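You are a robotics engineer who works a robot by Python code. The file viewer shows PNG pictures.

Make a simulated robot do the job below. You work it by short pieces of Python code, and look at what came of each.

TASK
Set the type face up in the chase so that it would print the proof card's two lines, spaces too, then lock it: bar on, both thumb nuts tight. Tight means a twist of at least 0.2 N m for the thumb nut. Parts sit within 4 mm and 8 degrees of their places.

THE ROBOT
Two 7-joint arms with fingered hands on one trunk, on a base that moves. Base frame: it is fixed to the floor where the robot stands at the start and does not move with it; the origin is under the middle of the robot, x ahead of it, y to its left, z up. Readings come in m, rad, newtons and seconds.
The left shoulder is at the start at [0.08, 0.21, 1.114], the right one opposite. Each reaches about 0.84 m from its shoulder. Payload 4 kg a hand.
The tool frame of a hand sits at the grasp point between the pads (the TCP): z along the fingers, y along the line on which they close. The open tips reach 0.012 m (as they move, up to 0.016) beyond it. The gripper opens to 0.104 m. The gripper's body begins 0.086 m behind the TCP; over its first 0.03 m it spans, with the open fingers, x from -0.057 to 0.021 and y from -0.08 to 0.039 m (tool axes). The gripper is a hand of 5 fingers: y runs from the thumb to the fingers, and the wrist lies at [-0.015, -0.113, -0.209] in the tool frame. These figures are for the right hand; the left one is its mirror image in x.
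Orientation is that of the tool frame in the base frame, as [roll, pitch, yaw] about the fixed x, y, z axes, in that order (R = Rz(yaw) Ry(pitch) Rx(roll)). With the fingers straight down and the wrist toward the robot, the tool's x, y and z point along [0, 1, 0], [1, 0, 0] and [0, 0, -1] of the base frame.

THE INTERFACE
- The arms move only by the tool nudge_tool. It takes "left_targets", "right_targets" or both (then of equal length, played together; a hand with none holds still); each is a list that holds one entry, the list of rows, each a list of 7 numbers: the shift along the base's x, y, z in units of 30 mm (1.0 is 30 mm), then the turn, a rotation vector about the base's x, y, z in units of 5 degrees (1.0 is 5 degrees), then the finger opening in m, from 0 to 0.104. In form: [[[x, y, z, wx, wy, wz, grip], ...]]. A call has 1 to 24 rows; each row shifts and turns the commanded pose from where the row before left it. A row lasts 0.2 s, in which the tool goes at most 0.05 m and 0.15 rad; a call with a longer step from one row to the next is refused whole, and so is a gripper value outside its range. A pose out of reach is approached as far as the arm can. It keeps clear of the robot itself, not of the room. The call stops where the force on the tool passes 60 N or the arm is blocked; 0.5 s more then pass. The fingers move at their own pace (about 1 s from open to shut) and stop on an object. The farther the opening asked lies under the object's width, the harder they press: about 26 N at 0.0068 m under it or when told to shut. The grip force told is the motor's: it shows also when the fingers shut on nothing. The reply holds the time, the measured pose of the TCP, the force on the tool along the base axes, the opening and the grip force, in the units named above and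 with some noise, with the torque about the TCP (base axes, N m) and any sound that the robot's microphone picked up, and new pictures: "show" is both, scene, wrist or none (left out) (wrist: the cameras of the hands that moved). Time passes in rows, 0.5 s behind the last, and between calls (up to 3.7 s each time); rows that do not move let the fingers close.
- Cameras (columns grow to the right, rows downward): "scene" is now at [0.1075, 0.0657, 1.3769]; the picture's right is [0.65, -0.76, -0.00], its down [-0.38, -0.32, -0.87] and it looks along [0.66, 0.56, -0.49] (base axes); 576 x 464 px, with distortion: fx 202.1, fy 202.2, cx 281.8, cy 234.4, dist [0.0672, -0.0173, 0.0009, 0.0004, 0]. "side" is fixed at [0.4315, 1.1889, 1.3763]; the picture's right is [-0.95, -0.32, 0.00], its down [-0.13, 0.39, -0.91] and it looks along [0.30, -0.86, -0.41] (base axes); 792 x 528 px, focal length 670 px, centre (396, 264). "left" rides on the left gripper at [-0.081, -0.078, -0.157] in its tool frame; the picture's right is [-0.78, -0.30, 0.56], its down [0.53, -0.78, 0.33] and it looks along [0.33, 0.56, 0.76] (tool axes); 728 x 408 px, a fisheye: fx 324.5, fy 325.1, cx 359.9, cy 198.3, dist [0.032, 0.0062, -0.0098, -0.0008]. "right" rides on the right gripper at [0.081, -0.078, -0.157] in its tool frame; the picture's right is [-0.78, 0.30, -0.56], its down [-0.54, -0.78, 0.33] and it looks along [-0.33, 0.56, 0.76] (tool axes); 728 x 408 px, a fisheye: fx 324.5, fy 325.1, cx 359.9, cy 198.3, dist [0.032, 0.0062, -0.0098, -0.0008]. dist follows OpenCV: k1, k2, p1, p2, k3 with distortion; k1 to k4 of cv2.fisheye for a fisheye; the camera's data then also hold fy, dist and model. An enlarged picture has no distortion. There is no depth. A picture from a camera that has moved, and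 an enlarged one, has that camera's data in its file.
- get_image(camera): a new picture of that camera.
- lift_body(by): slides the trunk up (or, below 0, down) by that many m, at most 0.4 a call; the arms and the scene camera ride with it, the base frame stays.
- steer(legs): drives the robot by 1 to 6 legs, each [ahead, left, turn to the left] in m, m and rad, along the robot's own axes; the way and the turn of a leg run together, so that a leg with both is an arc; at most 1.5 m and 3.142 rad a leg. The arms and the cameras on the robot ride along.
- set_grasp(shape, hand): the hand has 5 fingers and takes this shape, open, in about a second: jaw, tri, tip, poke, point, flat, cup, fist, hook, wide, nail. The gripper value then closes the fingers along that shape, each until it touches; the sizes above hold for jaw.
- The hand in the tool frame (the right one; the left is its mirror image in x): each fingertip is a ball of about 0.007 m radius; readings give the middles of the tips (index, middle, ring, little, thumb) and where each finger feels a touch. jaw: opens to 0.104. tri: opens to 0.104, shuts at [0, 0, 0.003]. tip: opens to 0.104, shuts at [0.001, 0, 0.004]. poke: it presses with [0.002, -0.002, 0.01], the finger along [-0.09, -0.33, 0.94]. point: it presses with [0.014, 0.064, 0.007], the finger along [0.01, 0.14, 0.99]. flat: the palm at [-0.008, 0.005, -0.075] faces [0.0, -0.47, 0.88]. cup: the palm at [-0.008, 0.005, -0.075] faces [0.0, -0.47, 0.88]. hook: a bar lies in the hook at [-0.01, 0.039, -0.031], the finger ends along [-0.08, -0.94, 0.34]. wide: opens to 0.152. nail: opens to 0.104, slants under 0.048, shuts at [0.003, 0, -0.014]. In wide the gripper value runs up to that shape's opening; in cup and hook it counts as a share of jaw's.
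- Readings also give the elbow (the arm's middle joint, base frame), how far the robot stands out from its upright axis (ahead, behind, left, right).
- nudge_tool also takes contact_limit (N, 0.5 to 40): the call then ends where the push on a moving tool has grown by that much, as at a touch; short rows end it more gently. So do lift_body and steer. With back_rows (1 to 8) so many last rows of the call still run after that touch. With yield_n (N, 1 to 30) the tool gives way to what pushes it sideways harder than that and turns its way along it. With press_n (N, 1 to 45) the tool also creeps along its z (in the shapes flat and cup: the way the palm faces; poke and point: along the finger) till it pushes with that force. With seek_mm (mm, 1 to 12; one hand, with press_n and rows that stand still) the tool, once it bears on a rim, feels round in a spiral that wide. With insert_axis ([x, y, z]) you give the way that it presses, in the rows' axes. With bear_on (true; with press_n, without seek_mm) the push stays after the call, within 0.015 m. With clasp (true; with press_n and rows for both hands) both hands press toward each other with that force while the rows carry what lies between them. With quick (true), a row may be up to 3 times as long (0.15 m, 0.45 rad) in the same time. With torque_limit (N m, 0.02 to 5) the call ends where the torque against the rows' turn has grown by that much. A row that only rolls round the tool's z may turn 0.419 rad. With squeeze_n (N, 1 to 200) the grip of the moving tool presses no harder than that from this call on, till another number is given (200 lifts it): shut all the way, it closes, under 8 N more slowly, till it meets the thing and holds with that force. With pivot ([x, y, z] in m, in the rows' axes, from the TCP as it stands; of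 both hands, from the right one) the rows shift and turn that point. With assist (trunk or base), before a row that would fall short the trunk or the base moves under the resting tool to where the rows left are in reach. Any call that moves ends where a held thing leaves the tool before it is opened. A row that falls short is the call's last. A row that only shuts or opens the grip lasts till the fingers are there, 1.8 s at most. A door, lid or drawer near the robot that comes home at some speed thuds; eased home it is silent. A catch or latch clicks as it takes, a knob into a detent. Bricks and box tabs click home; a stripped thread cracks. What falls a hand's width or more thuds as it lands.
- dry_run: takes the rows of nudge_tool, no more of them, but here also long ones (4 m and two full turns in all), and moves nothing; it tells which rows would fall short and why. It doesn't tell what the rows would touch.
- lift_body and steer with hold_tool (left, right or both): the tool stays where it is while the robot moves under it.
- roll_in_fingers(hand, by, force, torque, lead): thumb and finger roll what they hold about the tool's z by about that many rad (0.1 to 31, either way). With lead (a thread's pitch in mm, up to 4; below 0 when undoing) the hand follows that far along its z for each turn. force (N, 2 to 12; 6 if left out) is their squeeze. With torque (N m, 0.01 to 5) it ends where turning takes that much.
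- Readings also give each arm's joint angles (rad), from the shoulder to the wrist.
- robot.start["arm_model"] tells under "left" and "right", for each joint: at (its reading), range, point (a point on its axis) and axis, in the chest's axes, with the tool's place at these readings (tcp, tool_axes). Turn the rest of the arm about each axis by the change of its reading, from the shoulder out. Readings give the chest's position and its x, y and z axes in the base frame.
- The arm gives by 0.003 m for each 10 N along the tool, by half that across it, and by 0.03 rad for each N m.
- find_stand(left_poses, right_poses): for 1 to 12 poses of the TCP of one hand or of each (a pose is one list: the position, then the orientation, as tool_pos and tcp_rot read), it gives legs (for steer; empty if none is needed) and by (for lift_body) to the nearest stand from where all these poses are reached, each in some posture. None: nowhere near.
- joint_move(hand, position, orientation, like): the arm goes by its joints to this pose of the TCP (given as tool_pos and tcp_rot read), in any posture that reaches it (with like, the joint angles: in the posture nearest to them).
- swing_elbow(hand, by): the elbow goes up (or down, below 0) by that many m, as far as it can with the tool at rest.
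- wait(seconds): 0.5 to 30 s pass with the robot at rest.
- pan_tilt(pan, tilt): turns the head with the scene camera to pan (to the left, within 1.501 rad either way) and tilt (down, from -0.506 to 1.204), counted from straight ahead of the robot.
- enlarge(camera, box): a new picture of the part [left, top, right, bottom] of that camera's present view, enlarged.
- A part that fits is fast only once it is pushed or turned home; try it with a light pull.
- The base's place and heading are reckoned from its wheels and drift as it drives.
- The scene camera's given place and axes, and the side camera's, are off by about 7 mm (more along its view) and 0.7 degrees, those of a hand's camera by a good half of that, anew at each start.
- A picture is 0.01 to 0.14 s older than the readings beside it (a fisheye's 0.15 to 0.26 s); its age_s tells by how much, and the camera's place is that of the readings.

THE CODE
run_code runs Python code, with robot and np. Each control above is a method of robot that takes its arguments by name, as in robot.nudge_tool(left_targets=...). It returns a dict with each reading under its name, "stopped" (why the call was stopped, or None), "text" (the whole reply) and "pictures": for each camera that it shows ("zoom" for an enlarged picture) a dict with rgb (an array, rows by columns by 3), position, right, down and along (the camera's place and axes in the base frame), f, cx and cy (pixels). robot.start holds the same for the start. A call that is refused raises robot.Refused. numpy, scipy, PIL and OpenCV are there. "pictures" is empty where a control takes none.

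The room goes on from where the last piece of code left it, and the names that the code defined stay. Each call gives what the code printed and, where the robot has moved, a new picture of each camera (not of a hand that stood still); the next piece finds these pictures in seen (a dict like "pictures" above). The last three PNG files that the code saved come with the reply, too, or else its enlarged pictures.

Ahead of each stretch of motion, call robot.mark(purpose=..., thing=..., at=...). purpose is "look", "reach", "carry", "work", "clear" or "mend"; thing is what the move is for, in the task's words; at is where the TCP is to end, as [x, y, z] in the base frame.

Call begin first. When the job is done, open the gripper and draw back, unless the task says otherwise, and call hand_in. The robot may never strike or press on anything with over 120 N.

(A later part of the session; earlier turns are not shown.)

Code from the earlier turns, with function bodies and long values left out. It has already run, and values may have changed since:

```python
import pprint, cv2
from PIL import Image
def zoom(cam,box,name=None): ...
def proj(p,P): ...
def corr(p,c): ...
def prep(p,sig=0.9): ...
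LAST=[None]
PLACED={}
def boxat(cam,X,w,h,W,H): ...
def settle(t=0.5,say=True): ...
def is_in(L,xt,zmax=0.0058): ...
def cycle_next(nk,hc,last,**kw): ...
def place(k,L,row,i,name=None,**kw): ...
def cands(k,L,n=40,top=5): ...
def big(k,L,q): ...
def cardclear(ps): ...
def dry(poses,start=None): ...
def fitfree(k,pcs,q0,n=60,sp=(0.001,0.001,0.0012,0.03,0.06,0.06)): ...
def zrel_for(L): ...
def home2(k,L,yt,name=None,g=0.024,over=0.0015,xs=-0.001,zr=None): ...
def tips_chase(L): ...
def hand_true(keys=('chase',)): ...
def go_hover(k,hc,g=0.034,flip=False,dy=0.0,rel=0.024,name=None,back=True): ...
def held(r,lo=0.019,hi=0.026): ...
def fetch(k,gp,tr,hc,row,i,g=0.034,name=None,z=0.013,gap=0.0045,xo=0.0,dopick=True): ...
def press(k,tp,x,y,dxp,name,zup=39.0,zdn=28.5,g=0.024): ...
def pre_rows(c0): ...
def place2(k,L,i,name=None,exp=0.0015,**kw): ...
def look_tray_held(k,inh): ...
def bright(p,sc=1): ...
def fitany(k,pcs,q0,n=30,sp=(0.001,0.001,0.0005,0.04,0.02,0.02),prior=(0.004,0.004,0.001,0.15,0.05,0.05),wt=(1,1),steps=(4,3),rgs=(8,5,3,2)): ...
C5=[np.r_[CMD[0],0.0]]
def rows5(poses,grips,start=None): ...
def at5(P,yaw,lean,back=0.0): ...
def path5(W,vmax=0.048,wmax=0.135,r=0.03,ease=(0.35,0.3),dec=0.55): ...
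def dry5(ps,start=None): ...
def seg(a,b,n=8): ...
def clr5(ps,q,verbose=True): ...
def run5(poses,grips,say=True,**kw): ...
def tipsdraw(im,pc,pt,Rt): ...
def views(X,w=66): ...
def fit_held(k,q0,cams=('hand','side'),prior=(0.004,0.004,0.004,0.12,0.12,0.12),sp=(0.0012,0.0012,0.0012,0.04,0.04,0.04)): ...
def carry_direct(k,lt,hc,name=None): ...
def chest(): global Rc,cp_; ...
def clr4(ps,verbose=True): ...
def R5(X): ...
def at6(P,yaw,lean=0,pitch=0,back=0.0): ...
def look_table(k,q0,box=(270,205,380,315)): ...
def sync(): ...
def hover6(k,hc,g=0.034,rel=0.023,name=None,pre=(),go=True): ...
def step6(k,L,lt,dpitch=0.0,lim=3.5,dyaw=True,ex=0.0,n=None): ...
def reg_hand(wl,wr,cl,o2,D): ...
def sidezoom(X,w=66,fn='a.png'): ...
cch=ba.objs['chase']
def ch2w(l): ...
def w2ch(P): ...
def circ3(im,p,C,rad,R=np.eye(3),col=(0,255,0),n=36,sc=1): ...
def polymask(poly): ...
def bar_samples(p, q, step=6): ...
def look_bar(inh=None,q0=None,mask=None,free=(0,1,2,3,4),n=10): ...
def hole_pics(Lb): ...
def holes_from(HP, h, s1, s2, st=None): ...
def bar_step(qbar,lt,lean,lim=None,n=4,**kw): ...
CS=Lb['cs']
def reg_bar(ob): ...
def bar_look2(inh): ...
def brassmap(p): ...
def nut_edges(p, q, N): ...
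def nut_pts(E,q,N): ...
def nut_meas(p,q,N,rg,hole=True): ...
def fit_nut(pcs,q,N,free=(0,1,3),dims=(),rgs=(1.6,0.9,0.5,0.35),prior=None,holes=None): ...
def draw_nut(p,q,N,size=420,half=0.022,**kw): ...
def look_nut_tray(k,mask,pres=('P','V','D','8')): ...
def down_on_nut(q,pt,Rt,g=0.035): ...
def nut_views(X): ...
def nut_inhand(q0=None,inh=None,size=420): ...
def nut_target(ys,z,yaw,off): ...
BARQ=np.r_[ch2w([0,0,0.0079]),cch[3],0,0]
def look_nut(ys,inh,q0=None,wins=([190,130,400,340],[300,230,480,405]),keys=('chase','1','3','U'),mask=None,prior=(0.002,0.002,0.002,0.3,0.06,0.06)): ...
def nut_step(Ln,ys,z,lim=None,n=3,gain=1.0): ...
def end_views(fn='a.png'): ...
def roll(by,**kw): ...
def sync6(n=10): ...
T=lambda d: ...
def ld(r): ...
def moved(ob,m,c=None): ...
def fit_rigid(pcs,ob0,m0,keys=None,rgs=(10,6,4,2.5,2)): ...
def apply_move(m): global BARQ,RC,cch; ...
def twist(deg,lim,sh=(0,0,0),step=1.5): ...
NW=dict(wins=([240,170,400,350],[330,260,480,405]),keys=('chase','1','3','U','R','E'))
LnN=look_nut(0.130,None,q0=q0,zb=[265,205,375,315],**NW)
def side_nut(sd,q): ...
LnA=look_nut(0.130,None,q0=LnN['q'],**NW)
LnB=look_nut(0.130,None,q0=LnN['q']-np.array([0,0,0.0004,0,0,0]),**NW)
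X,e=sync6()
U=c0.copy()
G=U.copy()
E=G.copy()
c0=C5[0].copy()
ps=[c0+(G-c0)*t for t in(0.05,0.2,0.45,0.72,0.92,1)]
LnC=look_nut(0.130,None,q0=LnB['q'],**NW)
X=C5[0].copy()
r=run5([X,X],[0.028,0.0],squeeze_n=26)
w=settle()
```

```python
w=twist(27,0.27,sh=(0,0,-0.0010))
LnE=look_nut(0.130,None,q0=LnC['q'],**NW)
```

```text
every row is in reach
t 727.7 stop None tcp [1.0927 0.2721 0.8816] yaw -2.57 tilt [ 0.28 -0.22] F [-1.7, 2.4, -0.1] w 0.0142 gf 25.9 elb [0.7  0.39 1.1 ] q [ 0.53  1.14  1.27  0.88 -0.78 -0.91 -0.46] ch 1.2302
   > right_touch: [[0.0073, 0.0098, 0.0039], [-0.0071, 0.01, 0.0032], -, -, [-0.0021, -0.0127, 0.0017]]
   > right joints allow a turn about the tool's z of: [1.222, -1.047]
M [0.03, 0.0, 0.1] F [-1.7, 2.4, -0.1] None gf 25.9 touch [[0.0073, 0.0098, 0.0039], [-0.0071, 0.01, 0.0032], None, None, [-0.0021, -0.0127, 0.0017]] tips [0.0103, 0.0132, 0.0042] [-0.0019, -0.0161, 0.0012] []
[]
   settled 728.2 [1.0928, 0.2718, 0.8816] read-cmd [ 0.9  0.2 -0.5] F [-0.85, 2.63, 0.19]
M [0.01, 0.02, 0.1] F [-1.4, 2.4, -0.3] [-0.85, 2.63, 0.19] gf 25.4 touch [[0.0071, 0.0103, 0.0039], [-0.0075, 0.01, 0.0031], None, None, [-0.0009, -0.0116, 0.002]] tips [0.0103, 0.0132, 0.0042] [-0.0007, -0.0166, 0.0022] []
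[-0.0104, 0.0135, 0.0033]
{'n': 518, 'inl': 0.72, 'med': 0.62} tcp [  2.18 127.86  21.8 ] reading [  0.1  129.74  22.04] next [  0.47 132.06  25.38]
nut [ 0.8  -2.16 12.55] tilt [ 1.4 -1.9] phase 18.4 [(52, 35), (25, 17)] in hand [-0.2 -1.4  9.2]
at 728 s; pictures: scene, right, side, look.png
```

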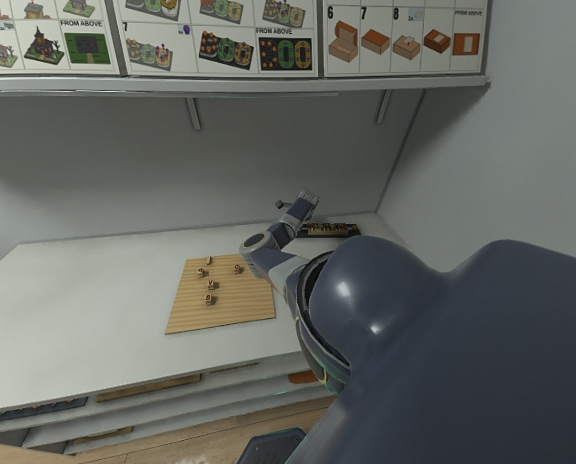

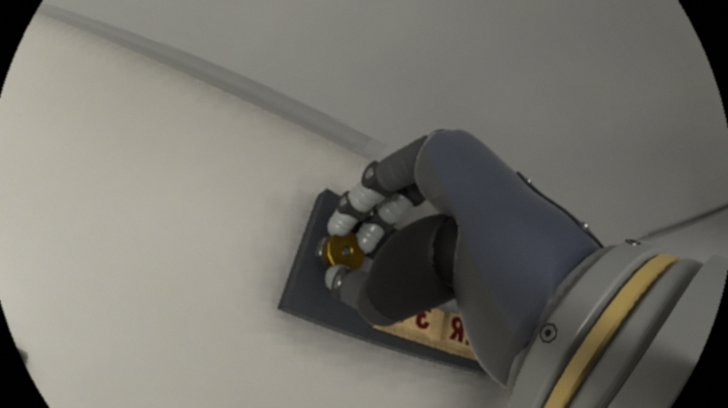

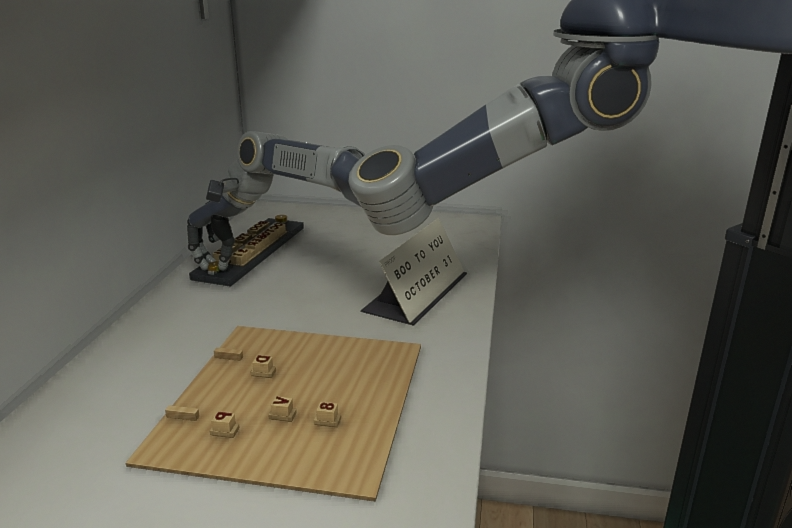

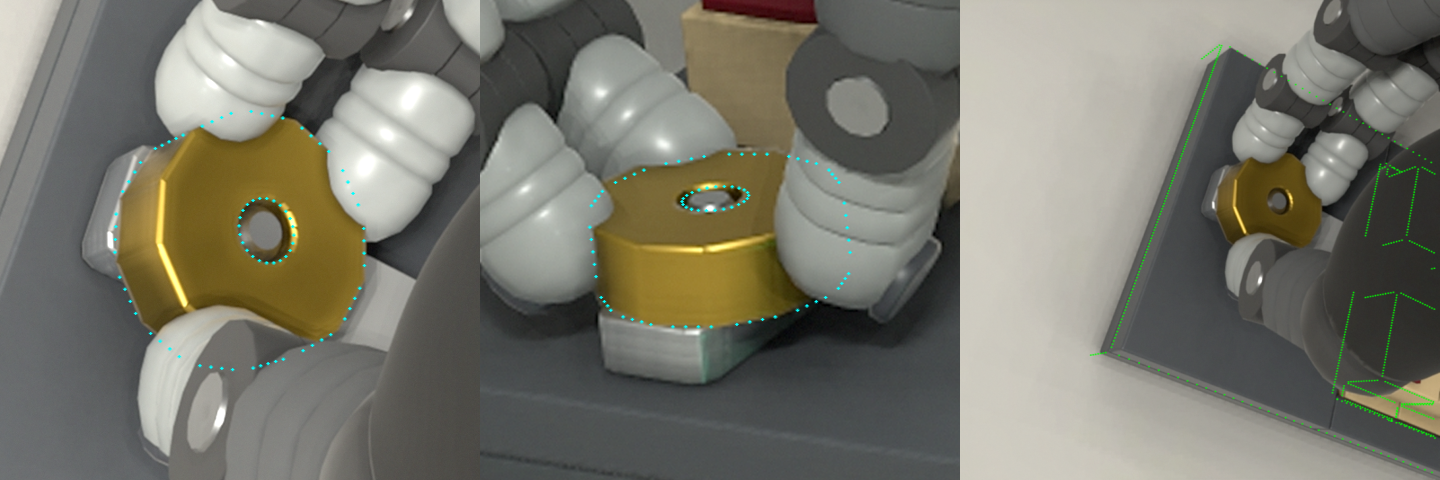

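```python
SB=boxat('side',ch2w([0,0.13,0.018]),42,28,792,528)
PH=[]
def snap(tag,show=2):
    PH.append((tag,bright(zoom('right',[305,210,385,290])),bright(zoom('side',SB))))
    rows=[]
    for t,a,b in PH[-show:]:
        a=cv2.resize(a,(440,440),interpolation=cv2.INTER_AREA);b=cv2.resize(b,(660,440),interpolation=cv2.INTER_AREA);im=np.ascontiguousarray(np.hstack([a,b]));cv2.putText(im,t,(5,25),0,0.8,(0,255,0),2);rows.append(im)
    Image.fromarray(np.vstack(rows)).save('a.png')
snap('-2.6')
w=twist(6,0.22)
snap('-8.6')
```

```text
every row is in reach
t 729.5 stop None tcp [1.0939 0.2707 0.8828] yaw -8.98 tilt [-0.02 -0.5 ] F [-1.3, 0.6, 1.0] w 0.0138 gf 25.9 elb [0.7 0.4 1.1] q [ 0.5   1.14  1.29  0.89 -0.88 -0.88 -0.3 ] ch 1.2293
   > right_touch: [[0.0082, 0.0103, 0.0041], [-0.0087, 0.0101, 0.0049], -, -, [0.0001, -0.0113, 0.0017]]
   > right joints allow a turn about the tool's z of: [1.047, -1.047]
M [0.01, 0.0, 0.11] F [-1.3, 0.6, 1.0] None gf 25.9 touch [[0.0082, 0.0103, 0.0041], [-0.0087, 0.0101, 0.0049], None, None, [0.0001, -0.0113, 0.0017]] tips [0.0113, 0.0125, 0.0041] [0.0001, -0.0159, 0.0024] []
[]
   settled 730.0 [1.0925, 0.2713, 0.8817] read-cmd [ 0.6 -0.3 -0.4] F [-1.57, 0.78, -0.37]
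M [0.06, -0.04, 0.1] F [0.8, 0.6, 0.9] [-1.57, 0.78, -0.37] gf 25.5 touch [[0.0027, 0.0126, 0.0049], [-0.0077, 0.0102, 0.0047], None, None, [-0.0004, -0.0124, 0.0033]] tips [0.0044, 0.0141, 0.0035] [0.0012, -0.0167, 0.0028] []
[-0.0106, 0.0114, 0.0037]
at 730 s; pictures: scene, right, side, a.png
```

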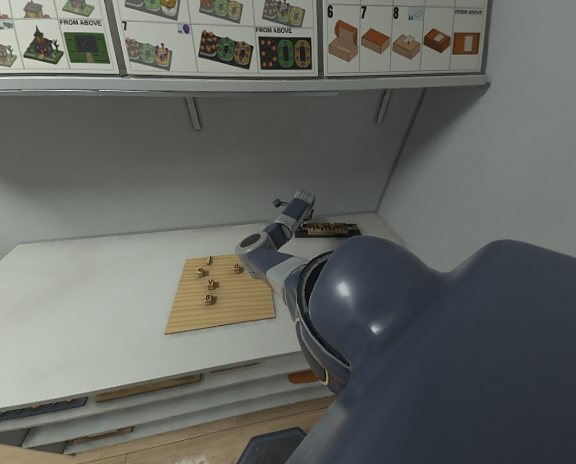

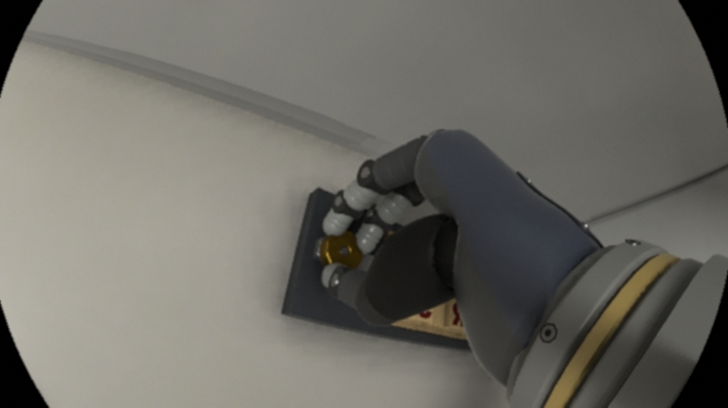

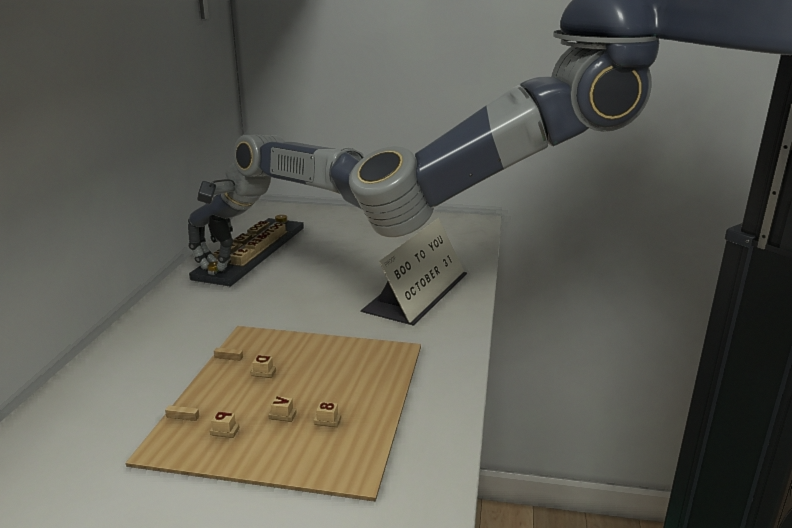

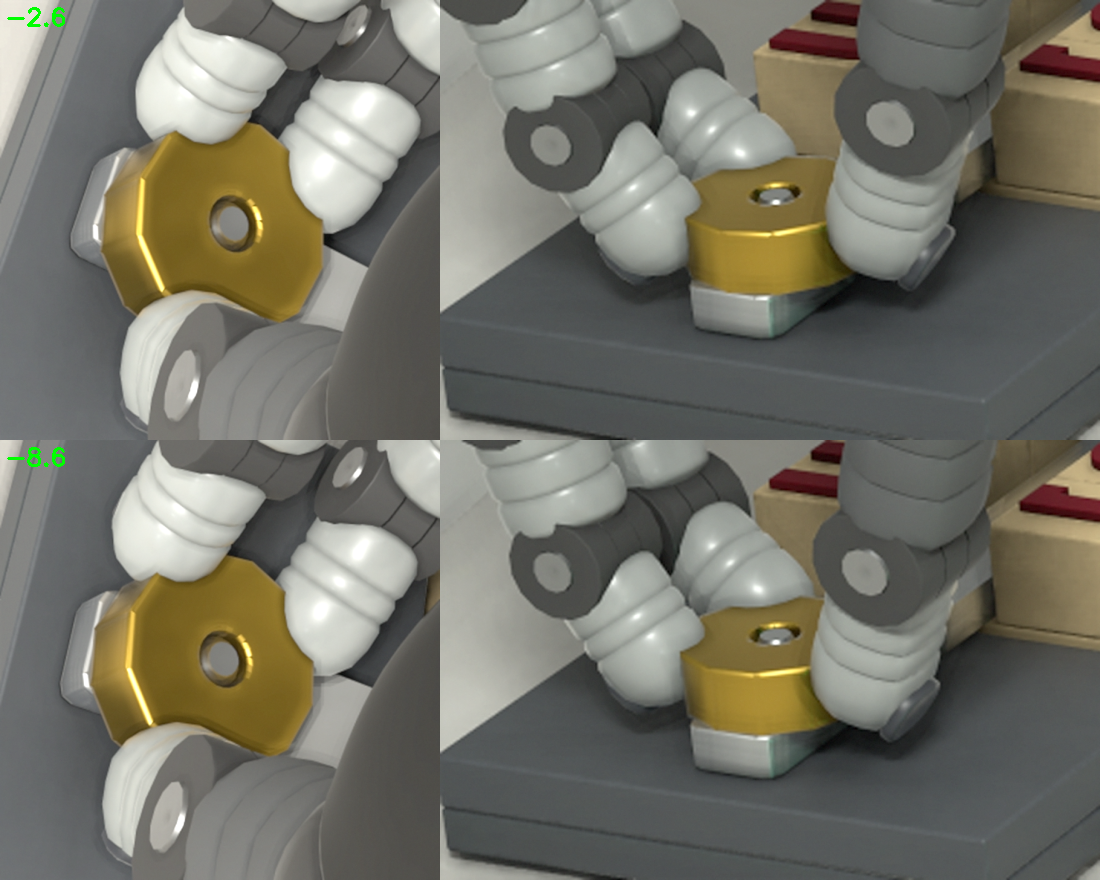

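```python
w=settle(1.0);ld(w);print(w['right_fingertips'],w['right_gripper_width'])
snap('rest')
```

```text
settled 731.0 [1.0927, 0.2713, 0.8823] read-cmd [ 0.8 -0.3  0.2] F [1.51, -0.59, -0.12]
M [0.0, -0.04, -0.12] F [1.9, -0.9, 0.3] [1.51, -0.59, -0.12] gf 25.6 touch [[0.0068, 0.0103, 0.0039], [-0.0076, 0.0088, 0.003], None, None, [0.0036, -0.0126, 0.0019]] tips [0.0081, 0.0143, 0.0036] [0.0063, -0.018, 0.0019] []
[[0.0081, 0.0143, 0.0036], [-0.0085, 0.0133, 0.0034], [-0.0253, -0.0039, -0.0656], [-0.0359, -0.0052, -0.0709], [0.0063, -0.018, 0.0019]] 0.0155
at 731 s; pictures: scene, side, a.png
```

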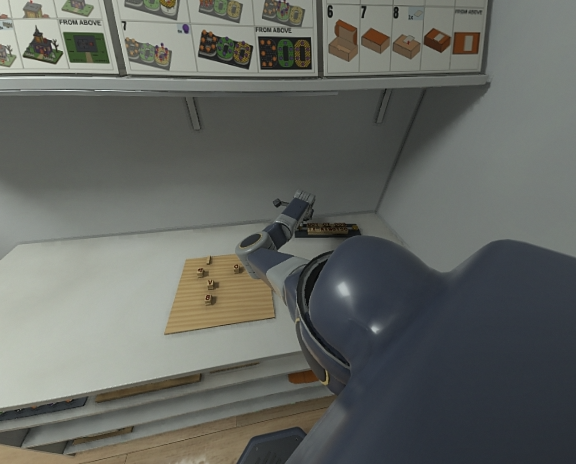

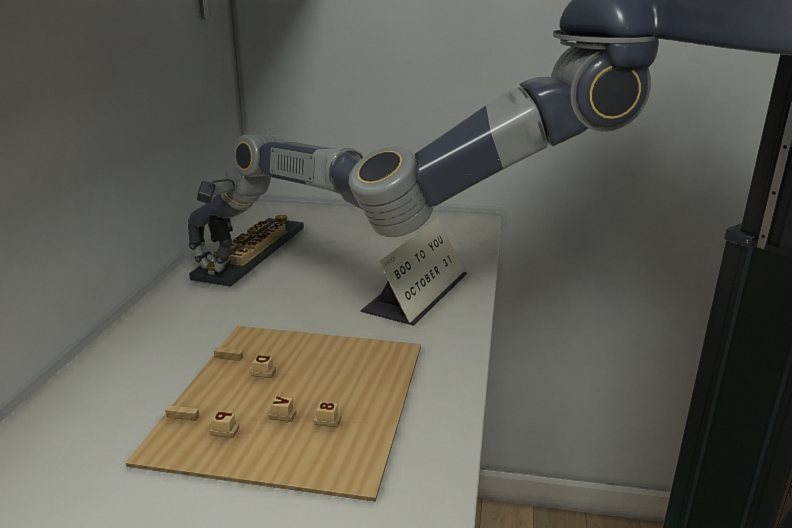

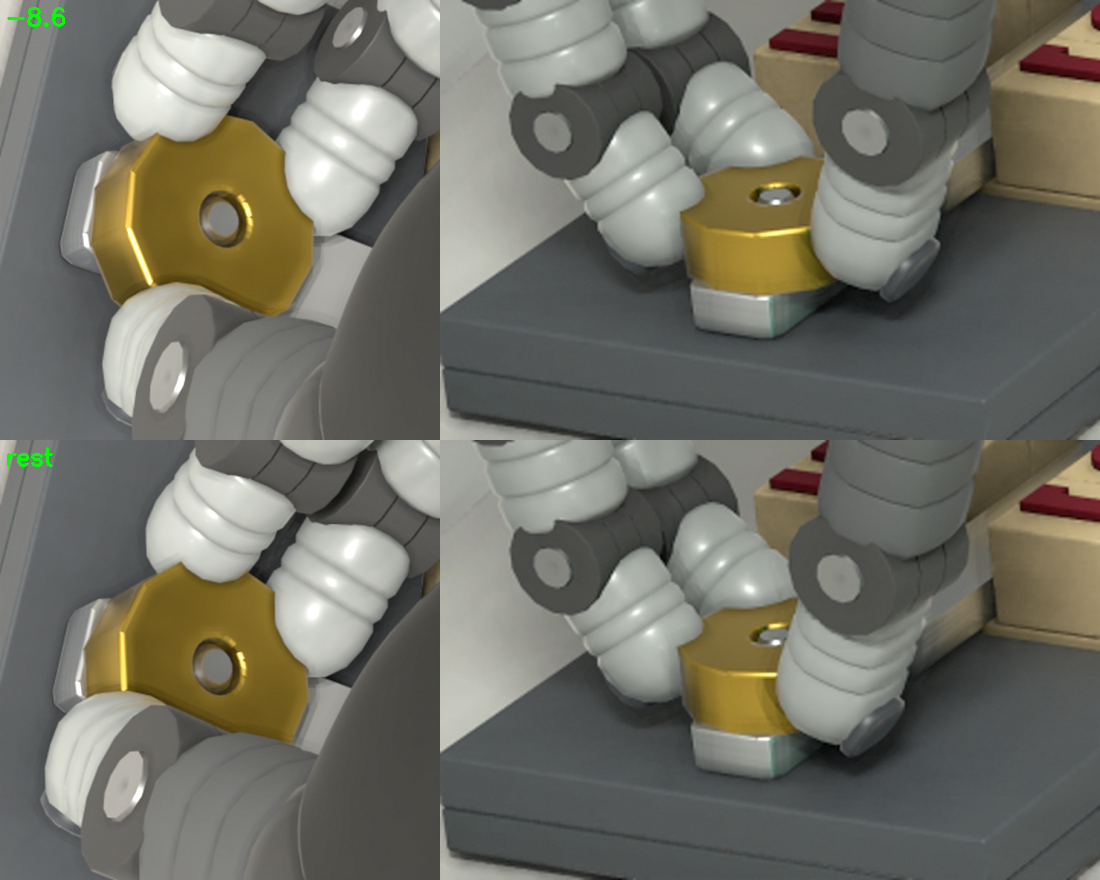

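```python
c0=C5[0].copy();U=c0.copy();U[2]+=0.018;U[3]=np.radians(-6)
robot.mark(purpose='mend',thing='thumb nut',at=[float(v) for v in (c0[:3]-[0,0,0.0015])])
r=run5([c0],[0.034]);ld(r)
ps=[c0+(U-c0)*t for t in(0.2,0.55,0.85,1)]
r=run5(ps,[0.05,0.06,0.08,0.08])
r=robot.set_grasp(shape='tip',hand='right');LAST[0]=r;print(r['right_wrist_force'])
c0=C5[0].copy();G=c0.copy();G[:3]=[1.0913,0.2712,0.8805]
ps=[c0+(G-c0)*t for t in(0.05,0.2,0.45,0.72,0.92,1)]
r=run5(ps,[0.033]*6);settle()
LnF=look_nut(0.130,None,q0=LnC['q'],**NW);snap('before routine',1)
```

```text
t 732.5 stop None tcp [1.0909 0.2726 0.8828] yaw -8.98 tilt [ 0.06 -0.33] F [0.1, -0.5, -0.1] w 0.0361 gf 0.0 elb [0.7 0.4 1.1] q [ 0.5   1.15  1.29  0.89 -0.88 -0.88 -0.3 ] ch 1.2295
   > right_mean force: [0.6, -0.4, -0.4]
   > right joints allow a turn about the tool's z of: [1.047, -1.047]
M [-0.05, 0.05, 0.01] F [0.1, -0.5, -0.1] [0.6, -0.4, -0.4] gf 0.0 touch None tips [0.0093, 0.0242, 0.0046] [0.0011, -0.0251, 0.0026] []
t 733.7 stop None tcp [1.0922 0.2711 0.9009] yaw -6.23 tilt [-0.22 -0.41] F [-0.4, -1.0, 0.0] w 0.0784 gf 0.1 elb [0.71 0.4  1.11] q [ 0.5   1.17  1.28  0.92 -0.85 -0.93 -0.39] ch 1.2295
   > right joints allow a turn about the tool's z of: [1.222, -1.047]
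[0.5, -0.5, 0.4]
t 736.3 stop None tcp [1.0898 0.2715 0.8802] yaw -6.23 tilt [-0.16 -0.42] F [0.0, 0.7, -1.1] w 0.0329 gf 0.1 elb [0.7 0.4 1.1] q [ 0.51  1.14  1.28  0.89 -0.83 -0.89 -0.38] ch 1.2295
   > right joints allow a turn about the tool's z of: [1.047, -1.047]
   settled 736.8 [1.0897, 0.2713, 0.8804] read-cmd [-1.6  0.1 -0.1] F [0.06, 0.09, -0.44]
{'n': 409, 'inl': 0.75, 'med': 0.25} tcp [ -0.5  129.54  22.09] reading [ -3.01 129.34  20.84] next [ -0.49 129.53  22.07]
nut [-0.29  1.14 14.2 ] tilt [ 0.7 -1.2] phase 20.0 [(57, 41), (23, 16)] in hand [ 1.6 -0.1  7.9]
at 737 s; pictures: scene, right, side, look.png, a.png
```

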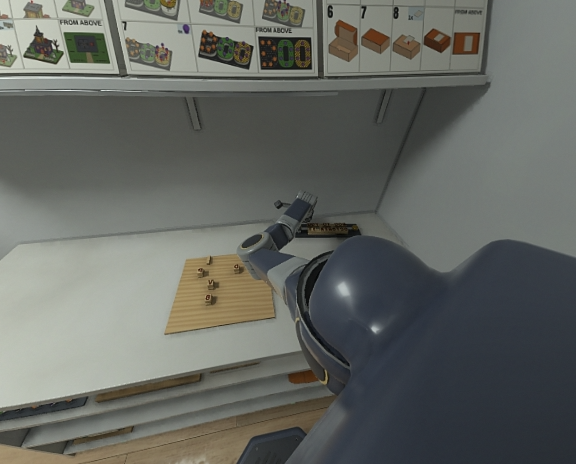

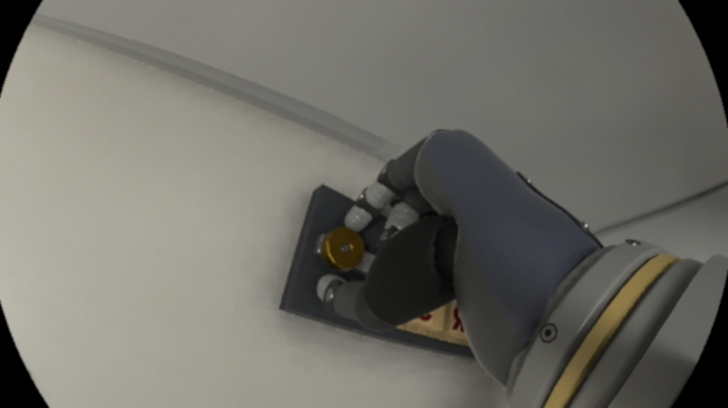

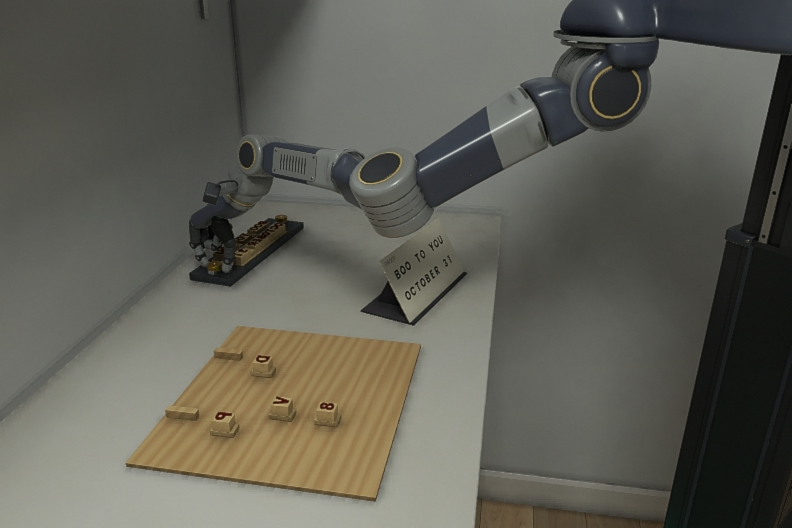

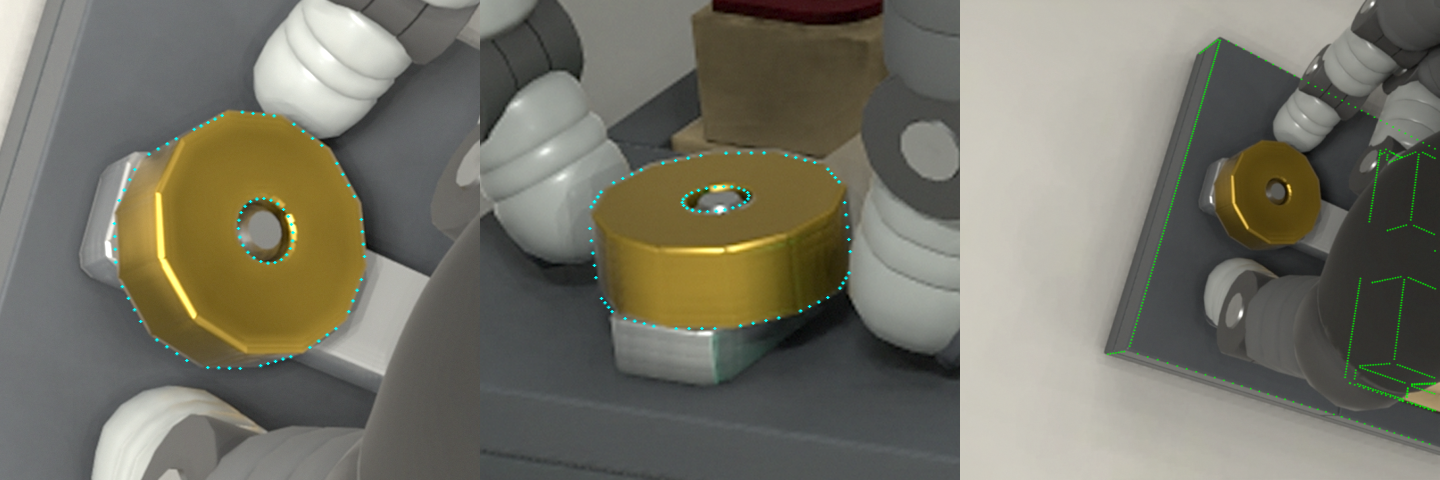

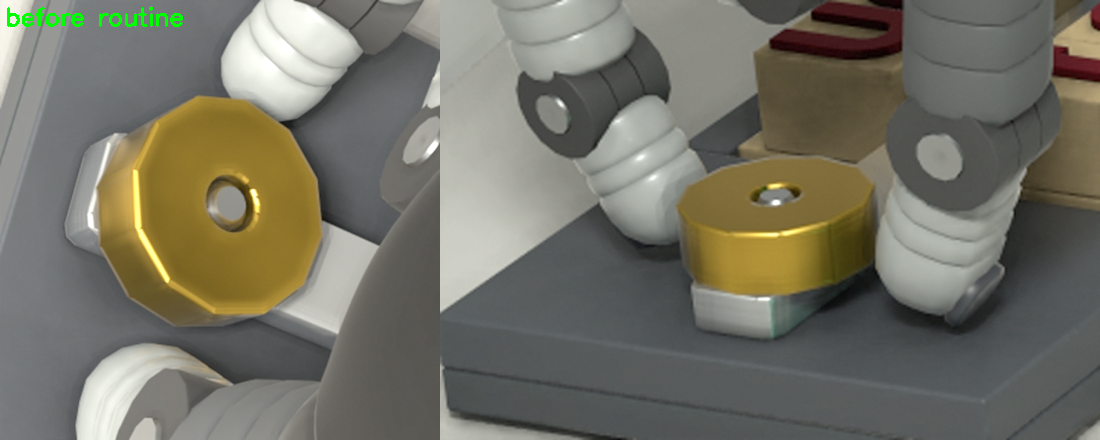

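```python
X=C5[0].copy();X[2]+=0.0012;X[1]+=0.0004
robot.mark(purpose='work',thing='thumb nut',at=[float(v) for v in X[:3]])
r=run5([X],0.033,squeeze_n=200)
r=roll(2.0,force=12,torque=0.35,lead=1.1)
print(r['right_fingertips'],r['right_joint angles'])
settle()
snap('after routine')
ob0=dict(PLACED,chase=cch,bar=BARQ);pa=corr(prep(zoom('side',[170,190,320,290])),CS)
print(fit_rigid([pa],ob0,[0,0,0],rgs=(6,4,2.5,2)))
LnG=look_nut(0.130,None,q0=LnC['q'],**NW)
```

```text
t 737.4 stop None tcp [1.0911 0.2725 0.8808] yaw -6.23 tilt [-0.16 -0.42] F [0.0, 0.3, 0.5] w 0.033 gf 0.0 elb [0.7 0.4 1.1] q [ 0.51  1.14  1.28  0.9  -0.83 -0.89 -0.38] ch 1.2289
   > right joints allow a turn about the tool's z of: [1.047, -1.047]
t 750.4 stopped None tcp [1.0912, 0.2722, 0.8808] [3.134, 0.002, 1.462] F [-0.2, -0.9, 0.1] M [0.0, 0.01, -0.02] w 0.0299 | fingers rolled: 2.025 ; strokes: 5
[[0.0059, 0.0222, 0.0041], [-0.0077, -0.0029, -0.0497], [-0.0254, -0.0058, -0.0579], [-0.0376, -0.0079, -0.0637], [-0.0072, -0.021, 0.0027]] [0.511, 1.138, 1.281, 0.895, -0.831, -0.89, -0.377]
   settled 750.9 [1.0912, 0.2723, 0.8809] read-cmd [-0.1  0.7 -0.8] F [-0.64, 0.41, -0.09]
(array([ 0.0001, -0.0001,  0.0017]), 644, 367)
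{'n': 392, 'inl': 0.74, 'med': 0.3} tcp [ -0.27 130.69  23.5 ] reading [ -1.48 130.29  21.34] next [ -0.25 127.45  23.36]
nut [-0.34  1.24 14.06] tilt [ 1.1 -1.2] phase 3.5 [(58, 41), (25, 16)] in hand [ 0.6 -0.2  9.4]
at 751 s; pictures: scene, side, a.png, look.png
```

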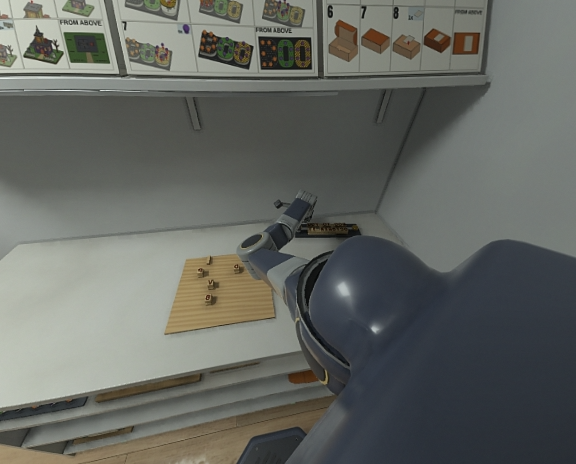

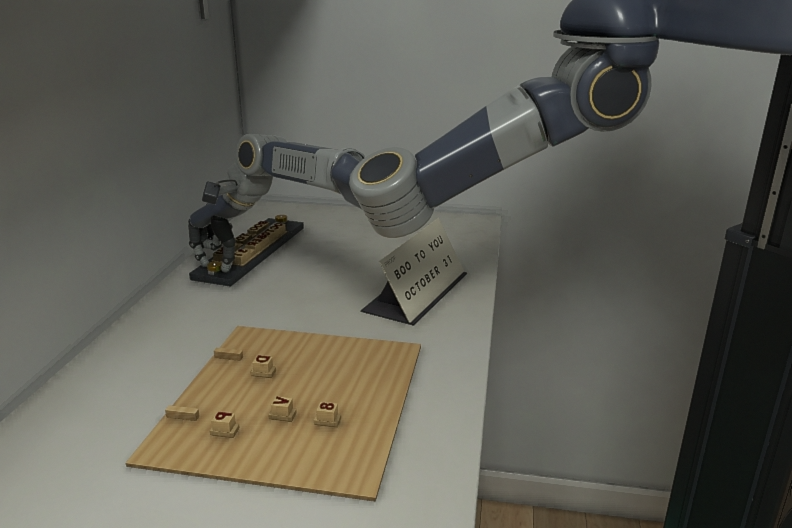

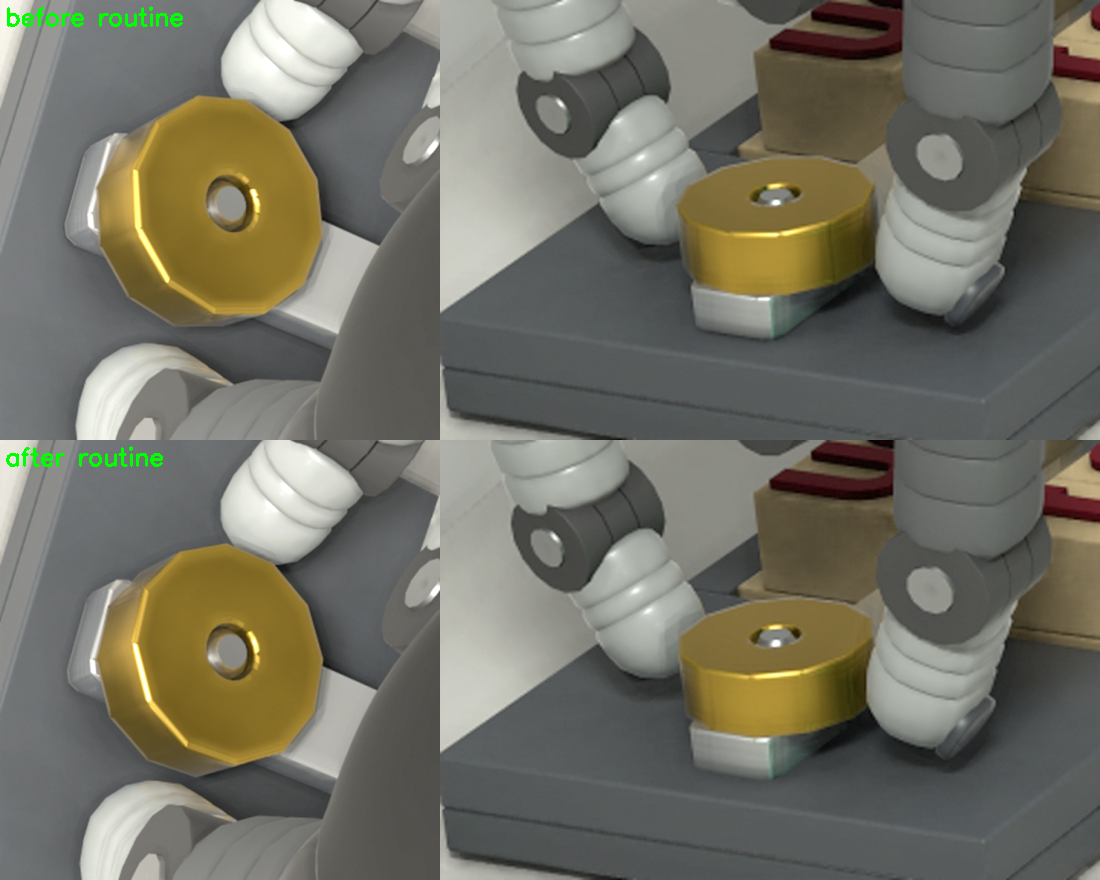

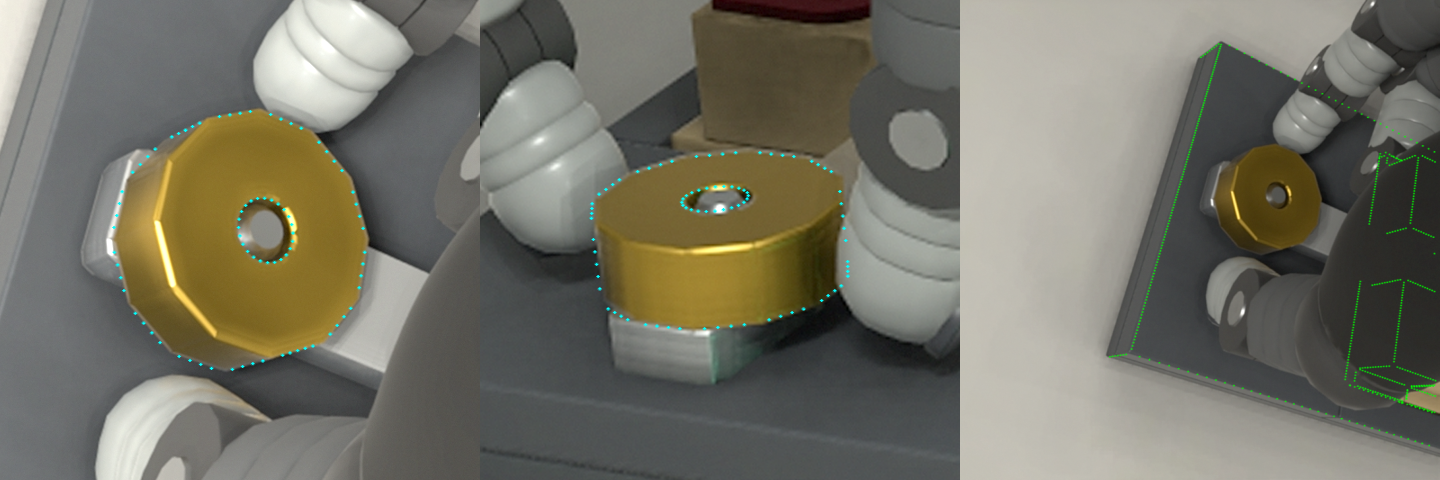

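```python
r=roll(3.0,force=12,torque=0.35,lead=1.1)
print(r['right_fingertips'],r['right_joint angles'])
settle()
snap('after routine 2')
ob0=dict(PLACED,chase=cch,bar=BARQ);pa=corr(prep(zoom('side',[170,190,320,290])),CS)
print(fit_rigid([pa],ob0,[0,0,0],rgs=(6,4,2.5,2)))
LnH=look_nut(0.130,None,q0=LnC['q'],**NW)
```

```text
t 778.7 stopped None tcp [1.094, 0.2681, 0.877] [3.135, -0.004, 1.521] F [-0.9, -0.4, 2.9] M [0.05, 0.02, 0.03] w 0.0298 | fingers rolled: 3.002 ; strokes: 6
[[-0.0002, 0.0184, 0.0026], [-0.0081, -0.0032, -0.0594], [-0.0246, -0.0039, -0.0658], [-0.0372, -0.0049, -0.0713], [-0.0031, -0.0184, 0.0023]] [0.562, 1.091, 1.164, 0.869, -0.702, -0.93, -0.415]
   settled 779.2 [1.0943, 0.2677, 0.877] read-cmd [ 3.  -3.9 -4.7] F [-0.31, -0.59, 2.4]
(array([ 0.0002, -0.0003,  0.0016]), 643, 357)
{'n': 513, 'inl': 0.71, 'med': 0.38} tcp [  1.7  126.13  19.39] reading [  1.47 125.59  17.44] next [  2.08 123.4   17.35]
nut [-0.14  0.24 13.62] tilt [ 0.7 -1.3] phase 25.4 [(60, 47), (25, 15)] in hand [ 3.9 -2.2  5.8]
at 779 s; pictures: scene, right, side, a.png, look.png
```

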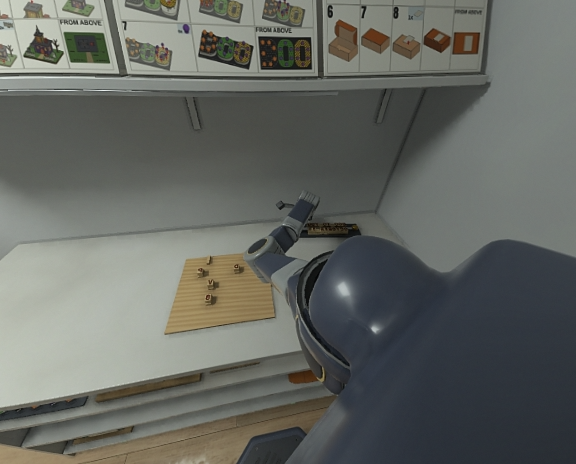

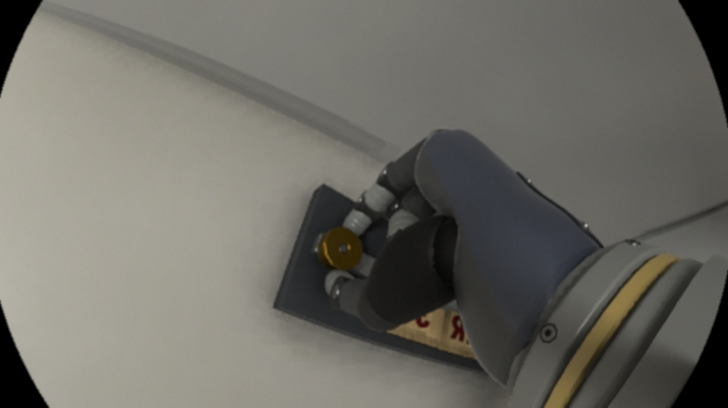

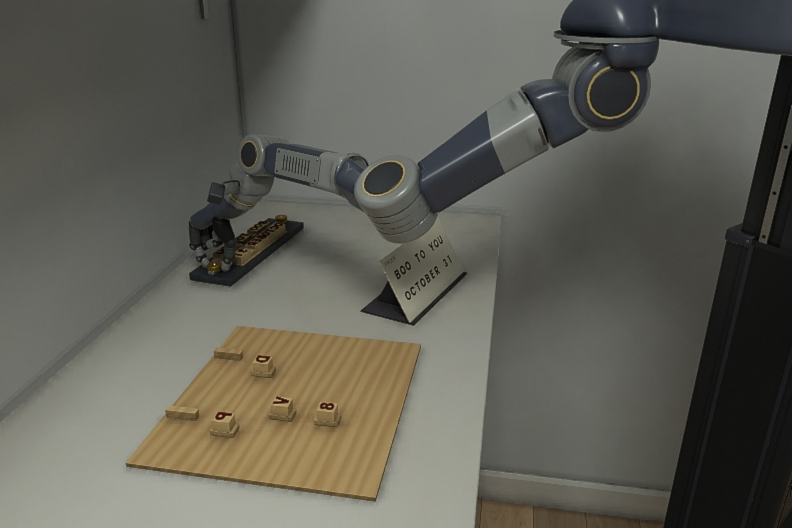

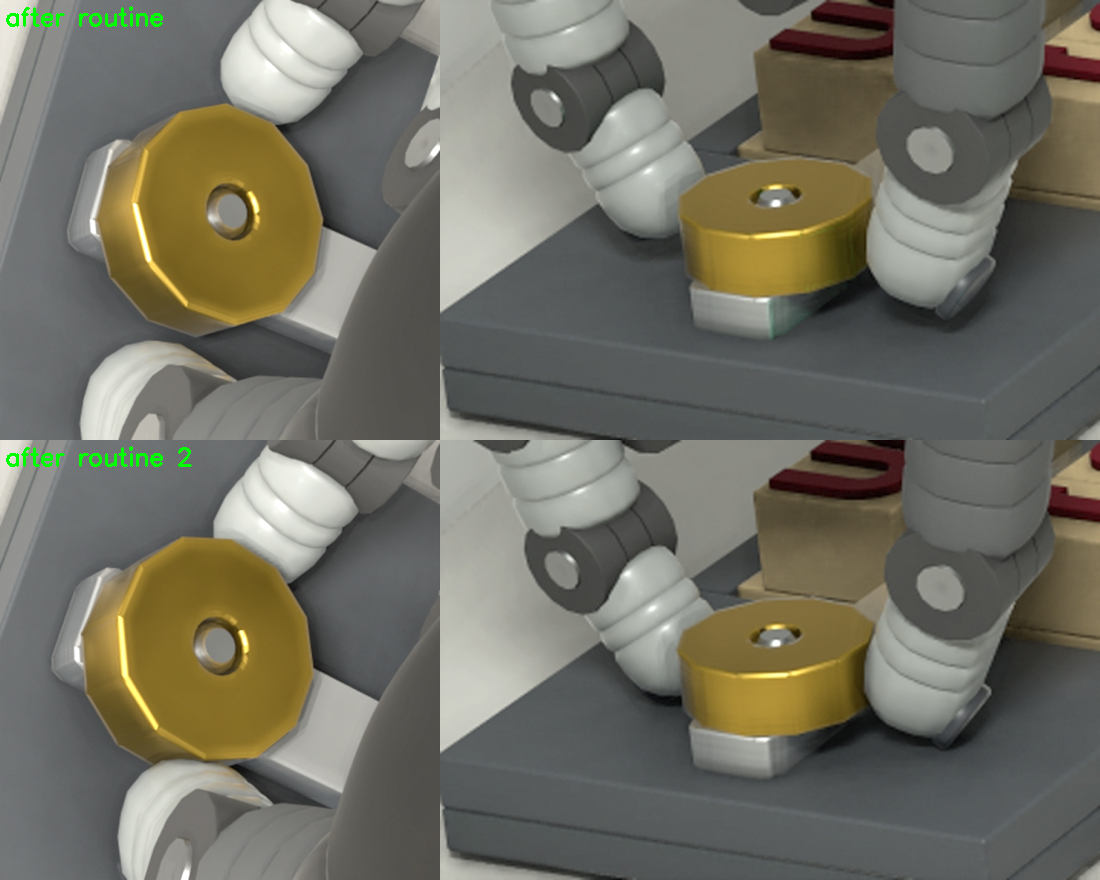

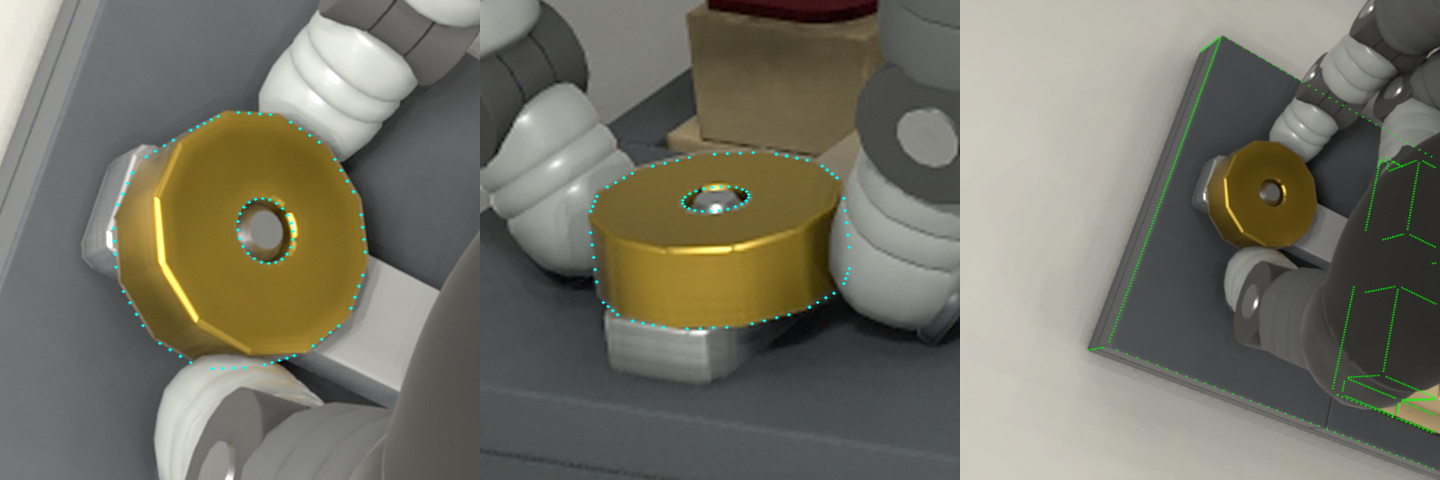

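```python
def rectify(sd,C,res=0.00005,hw=0.019,hz=0.014):
    o=np.array(sd['position']);a=C-o;a/=np.linalg.norm(a);u=np.cross(a,[0,0,1]);u/=np.linalg.norm(u);v=np.cross(a,u)
    xs=np.arange(-hw,hw,res);ys=np.arange(-hz,hz,res);XX,YY=np.meshgrid(xs,ys);P=C+XX[...,None]*u+YY[...,None]*v
    uv=proj(sd,P.reshape(-1,3)).reshape(*XX.shape,2).astype(np.float32)
    return cv2.remap(sd['rgb'],uv[...,0],uv[...,1],cv2.INTER_CUBIC).astype(np.float32)
Cn=ch2w([0,0.130,0.019])
seq=dict(N=LnN,A=LnA,B=LnB,C=LnC,E=LnE,F=LnF,G=LnG,H=LnH)
ims={k:rectify(L['sd'],Cn) for k,L in seq.items()}
def shift(a,b,box):
    x0,y0,x1,y1=box;g=lambda im:cv2.GaussianBlur(im/ (im[y0:y1,x0:x1].mean()),(0,0),2).astype(np.float32)
    A=g(a)[y0:y1,x0:x1];B=g(b)[y0-16:y1+16,x0-16:x1+16];R=cv2.matchTemplate(B,A,cv2.TM_CCOEFF_NORMED);j,i=np.unravel_index(R.argmax(),R.shape)
    if not(0<i<32 and 0<j<32): return None
    p=lambda m,c,n:0.5*(m-n)/(m-2*c+n)
    return np.round([(i-16+p(*R[j,i-1:i+2]))*0.05,(j-16+p(*R[j-1:j+2,i]))*0.05,R.max()],3)
tile=[np.clip(ims[k]/ims[k].mean()*110,0,255).astype(np.uint8) for k in 'NCFH']
Image.fromarray(np.vstack([np.hstack(tile[:2]),np.hstack(tile[2:])])).save('a.png')
```

```text
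at 779 s; pictures: a.png
```

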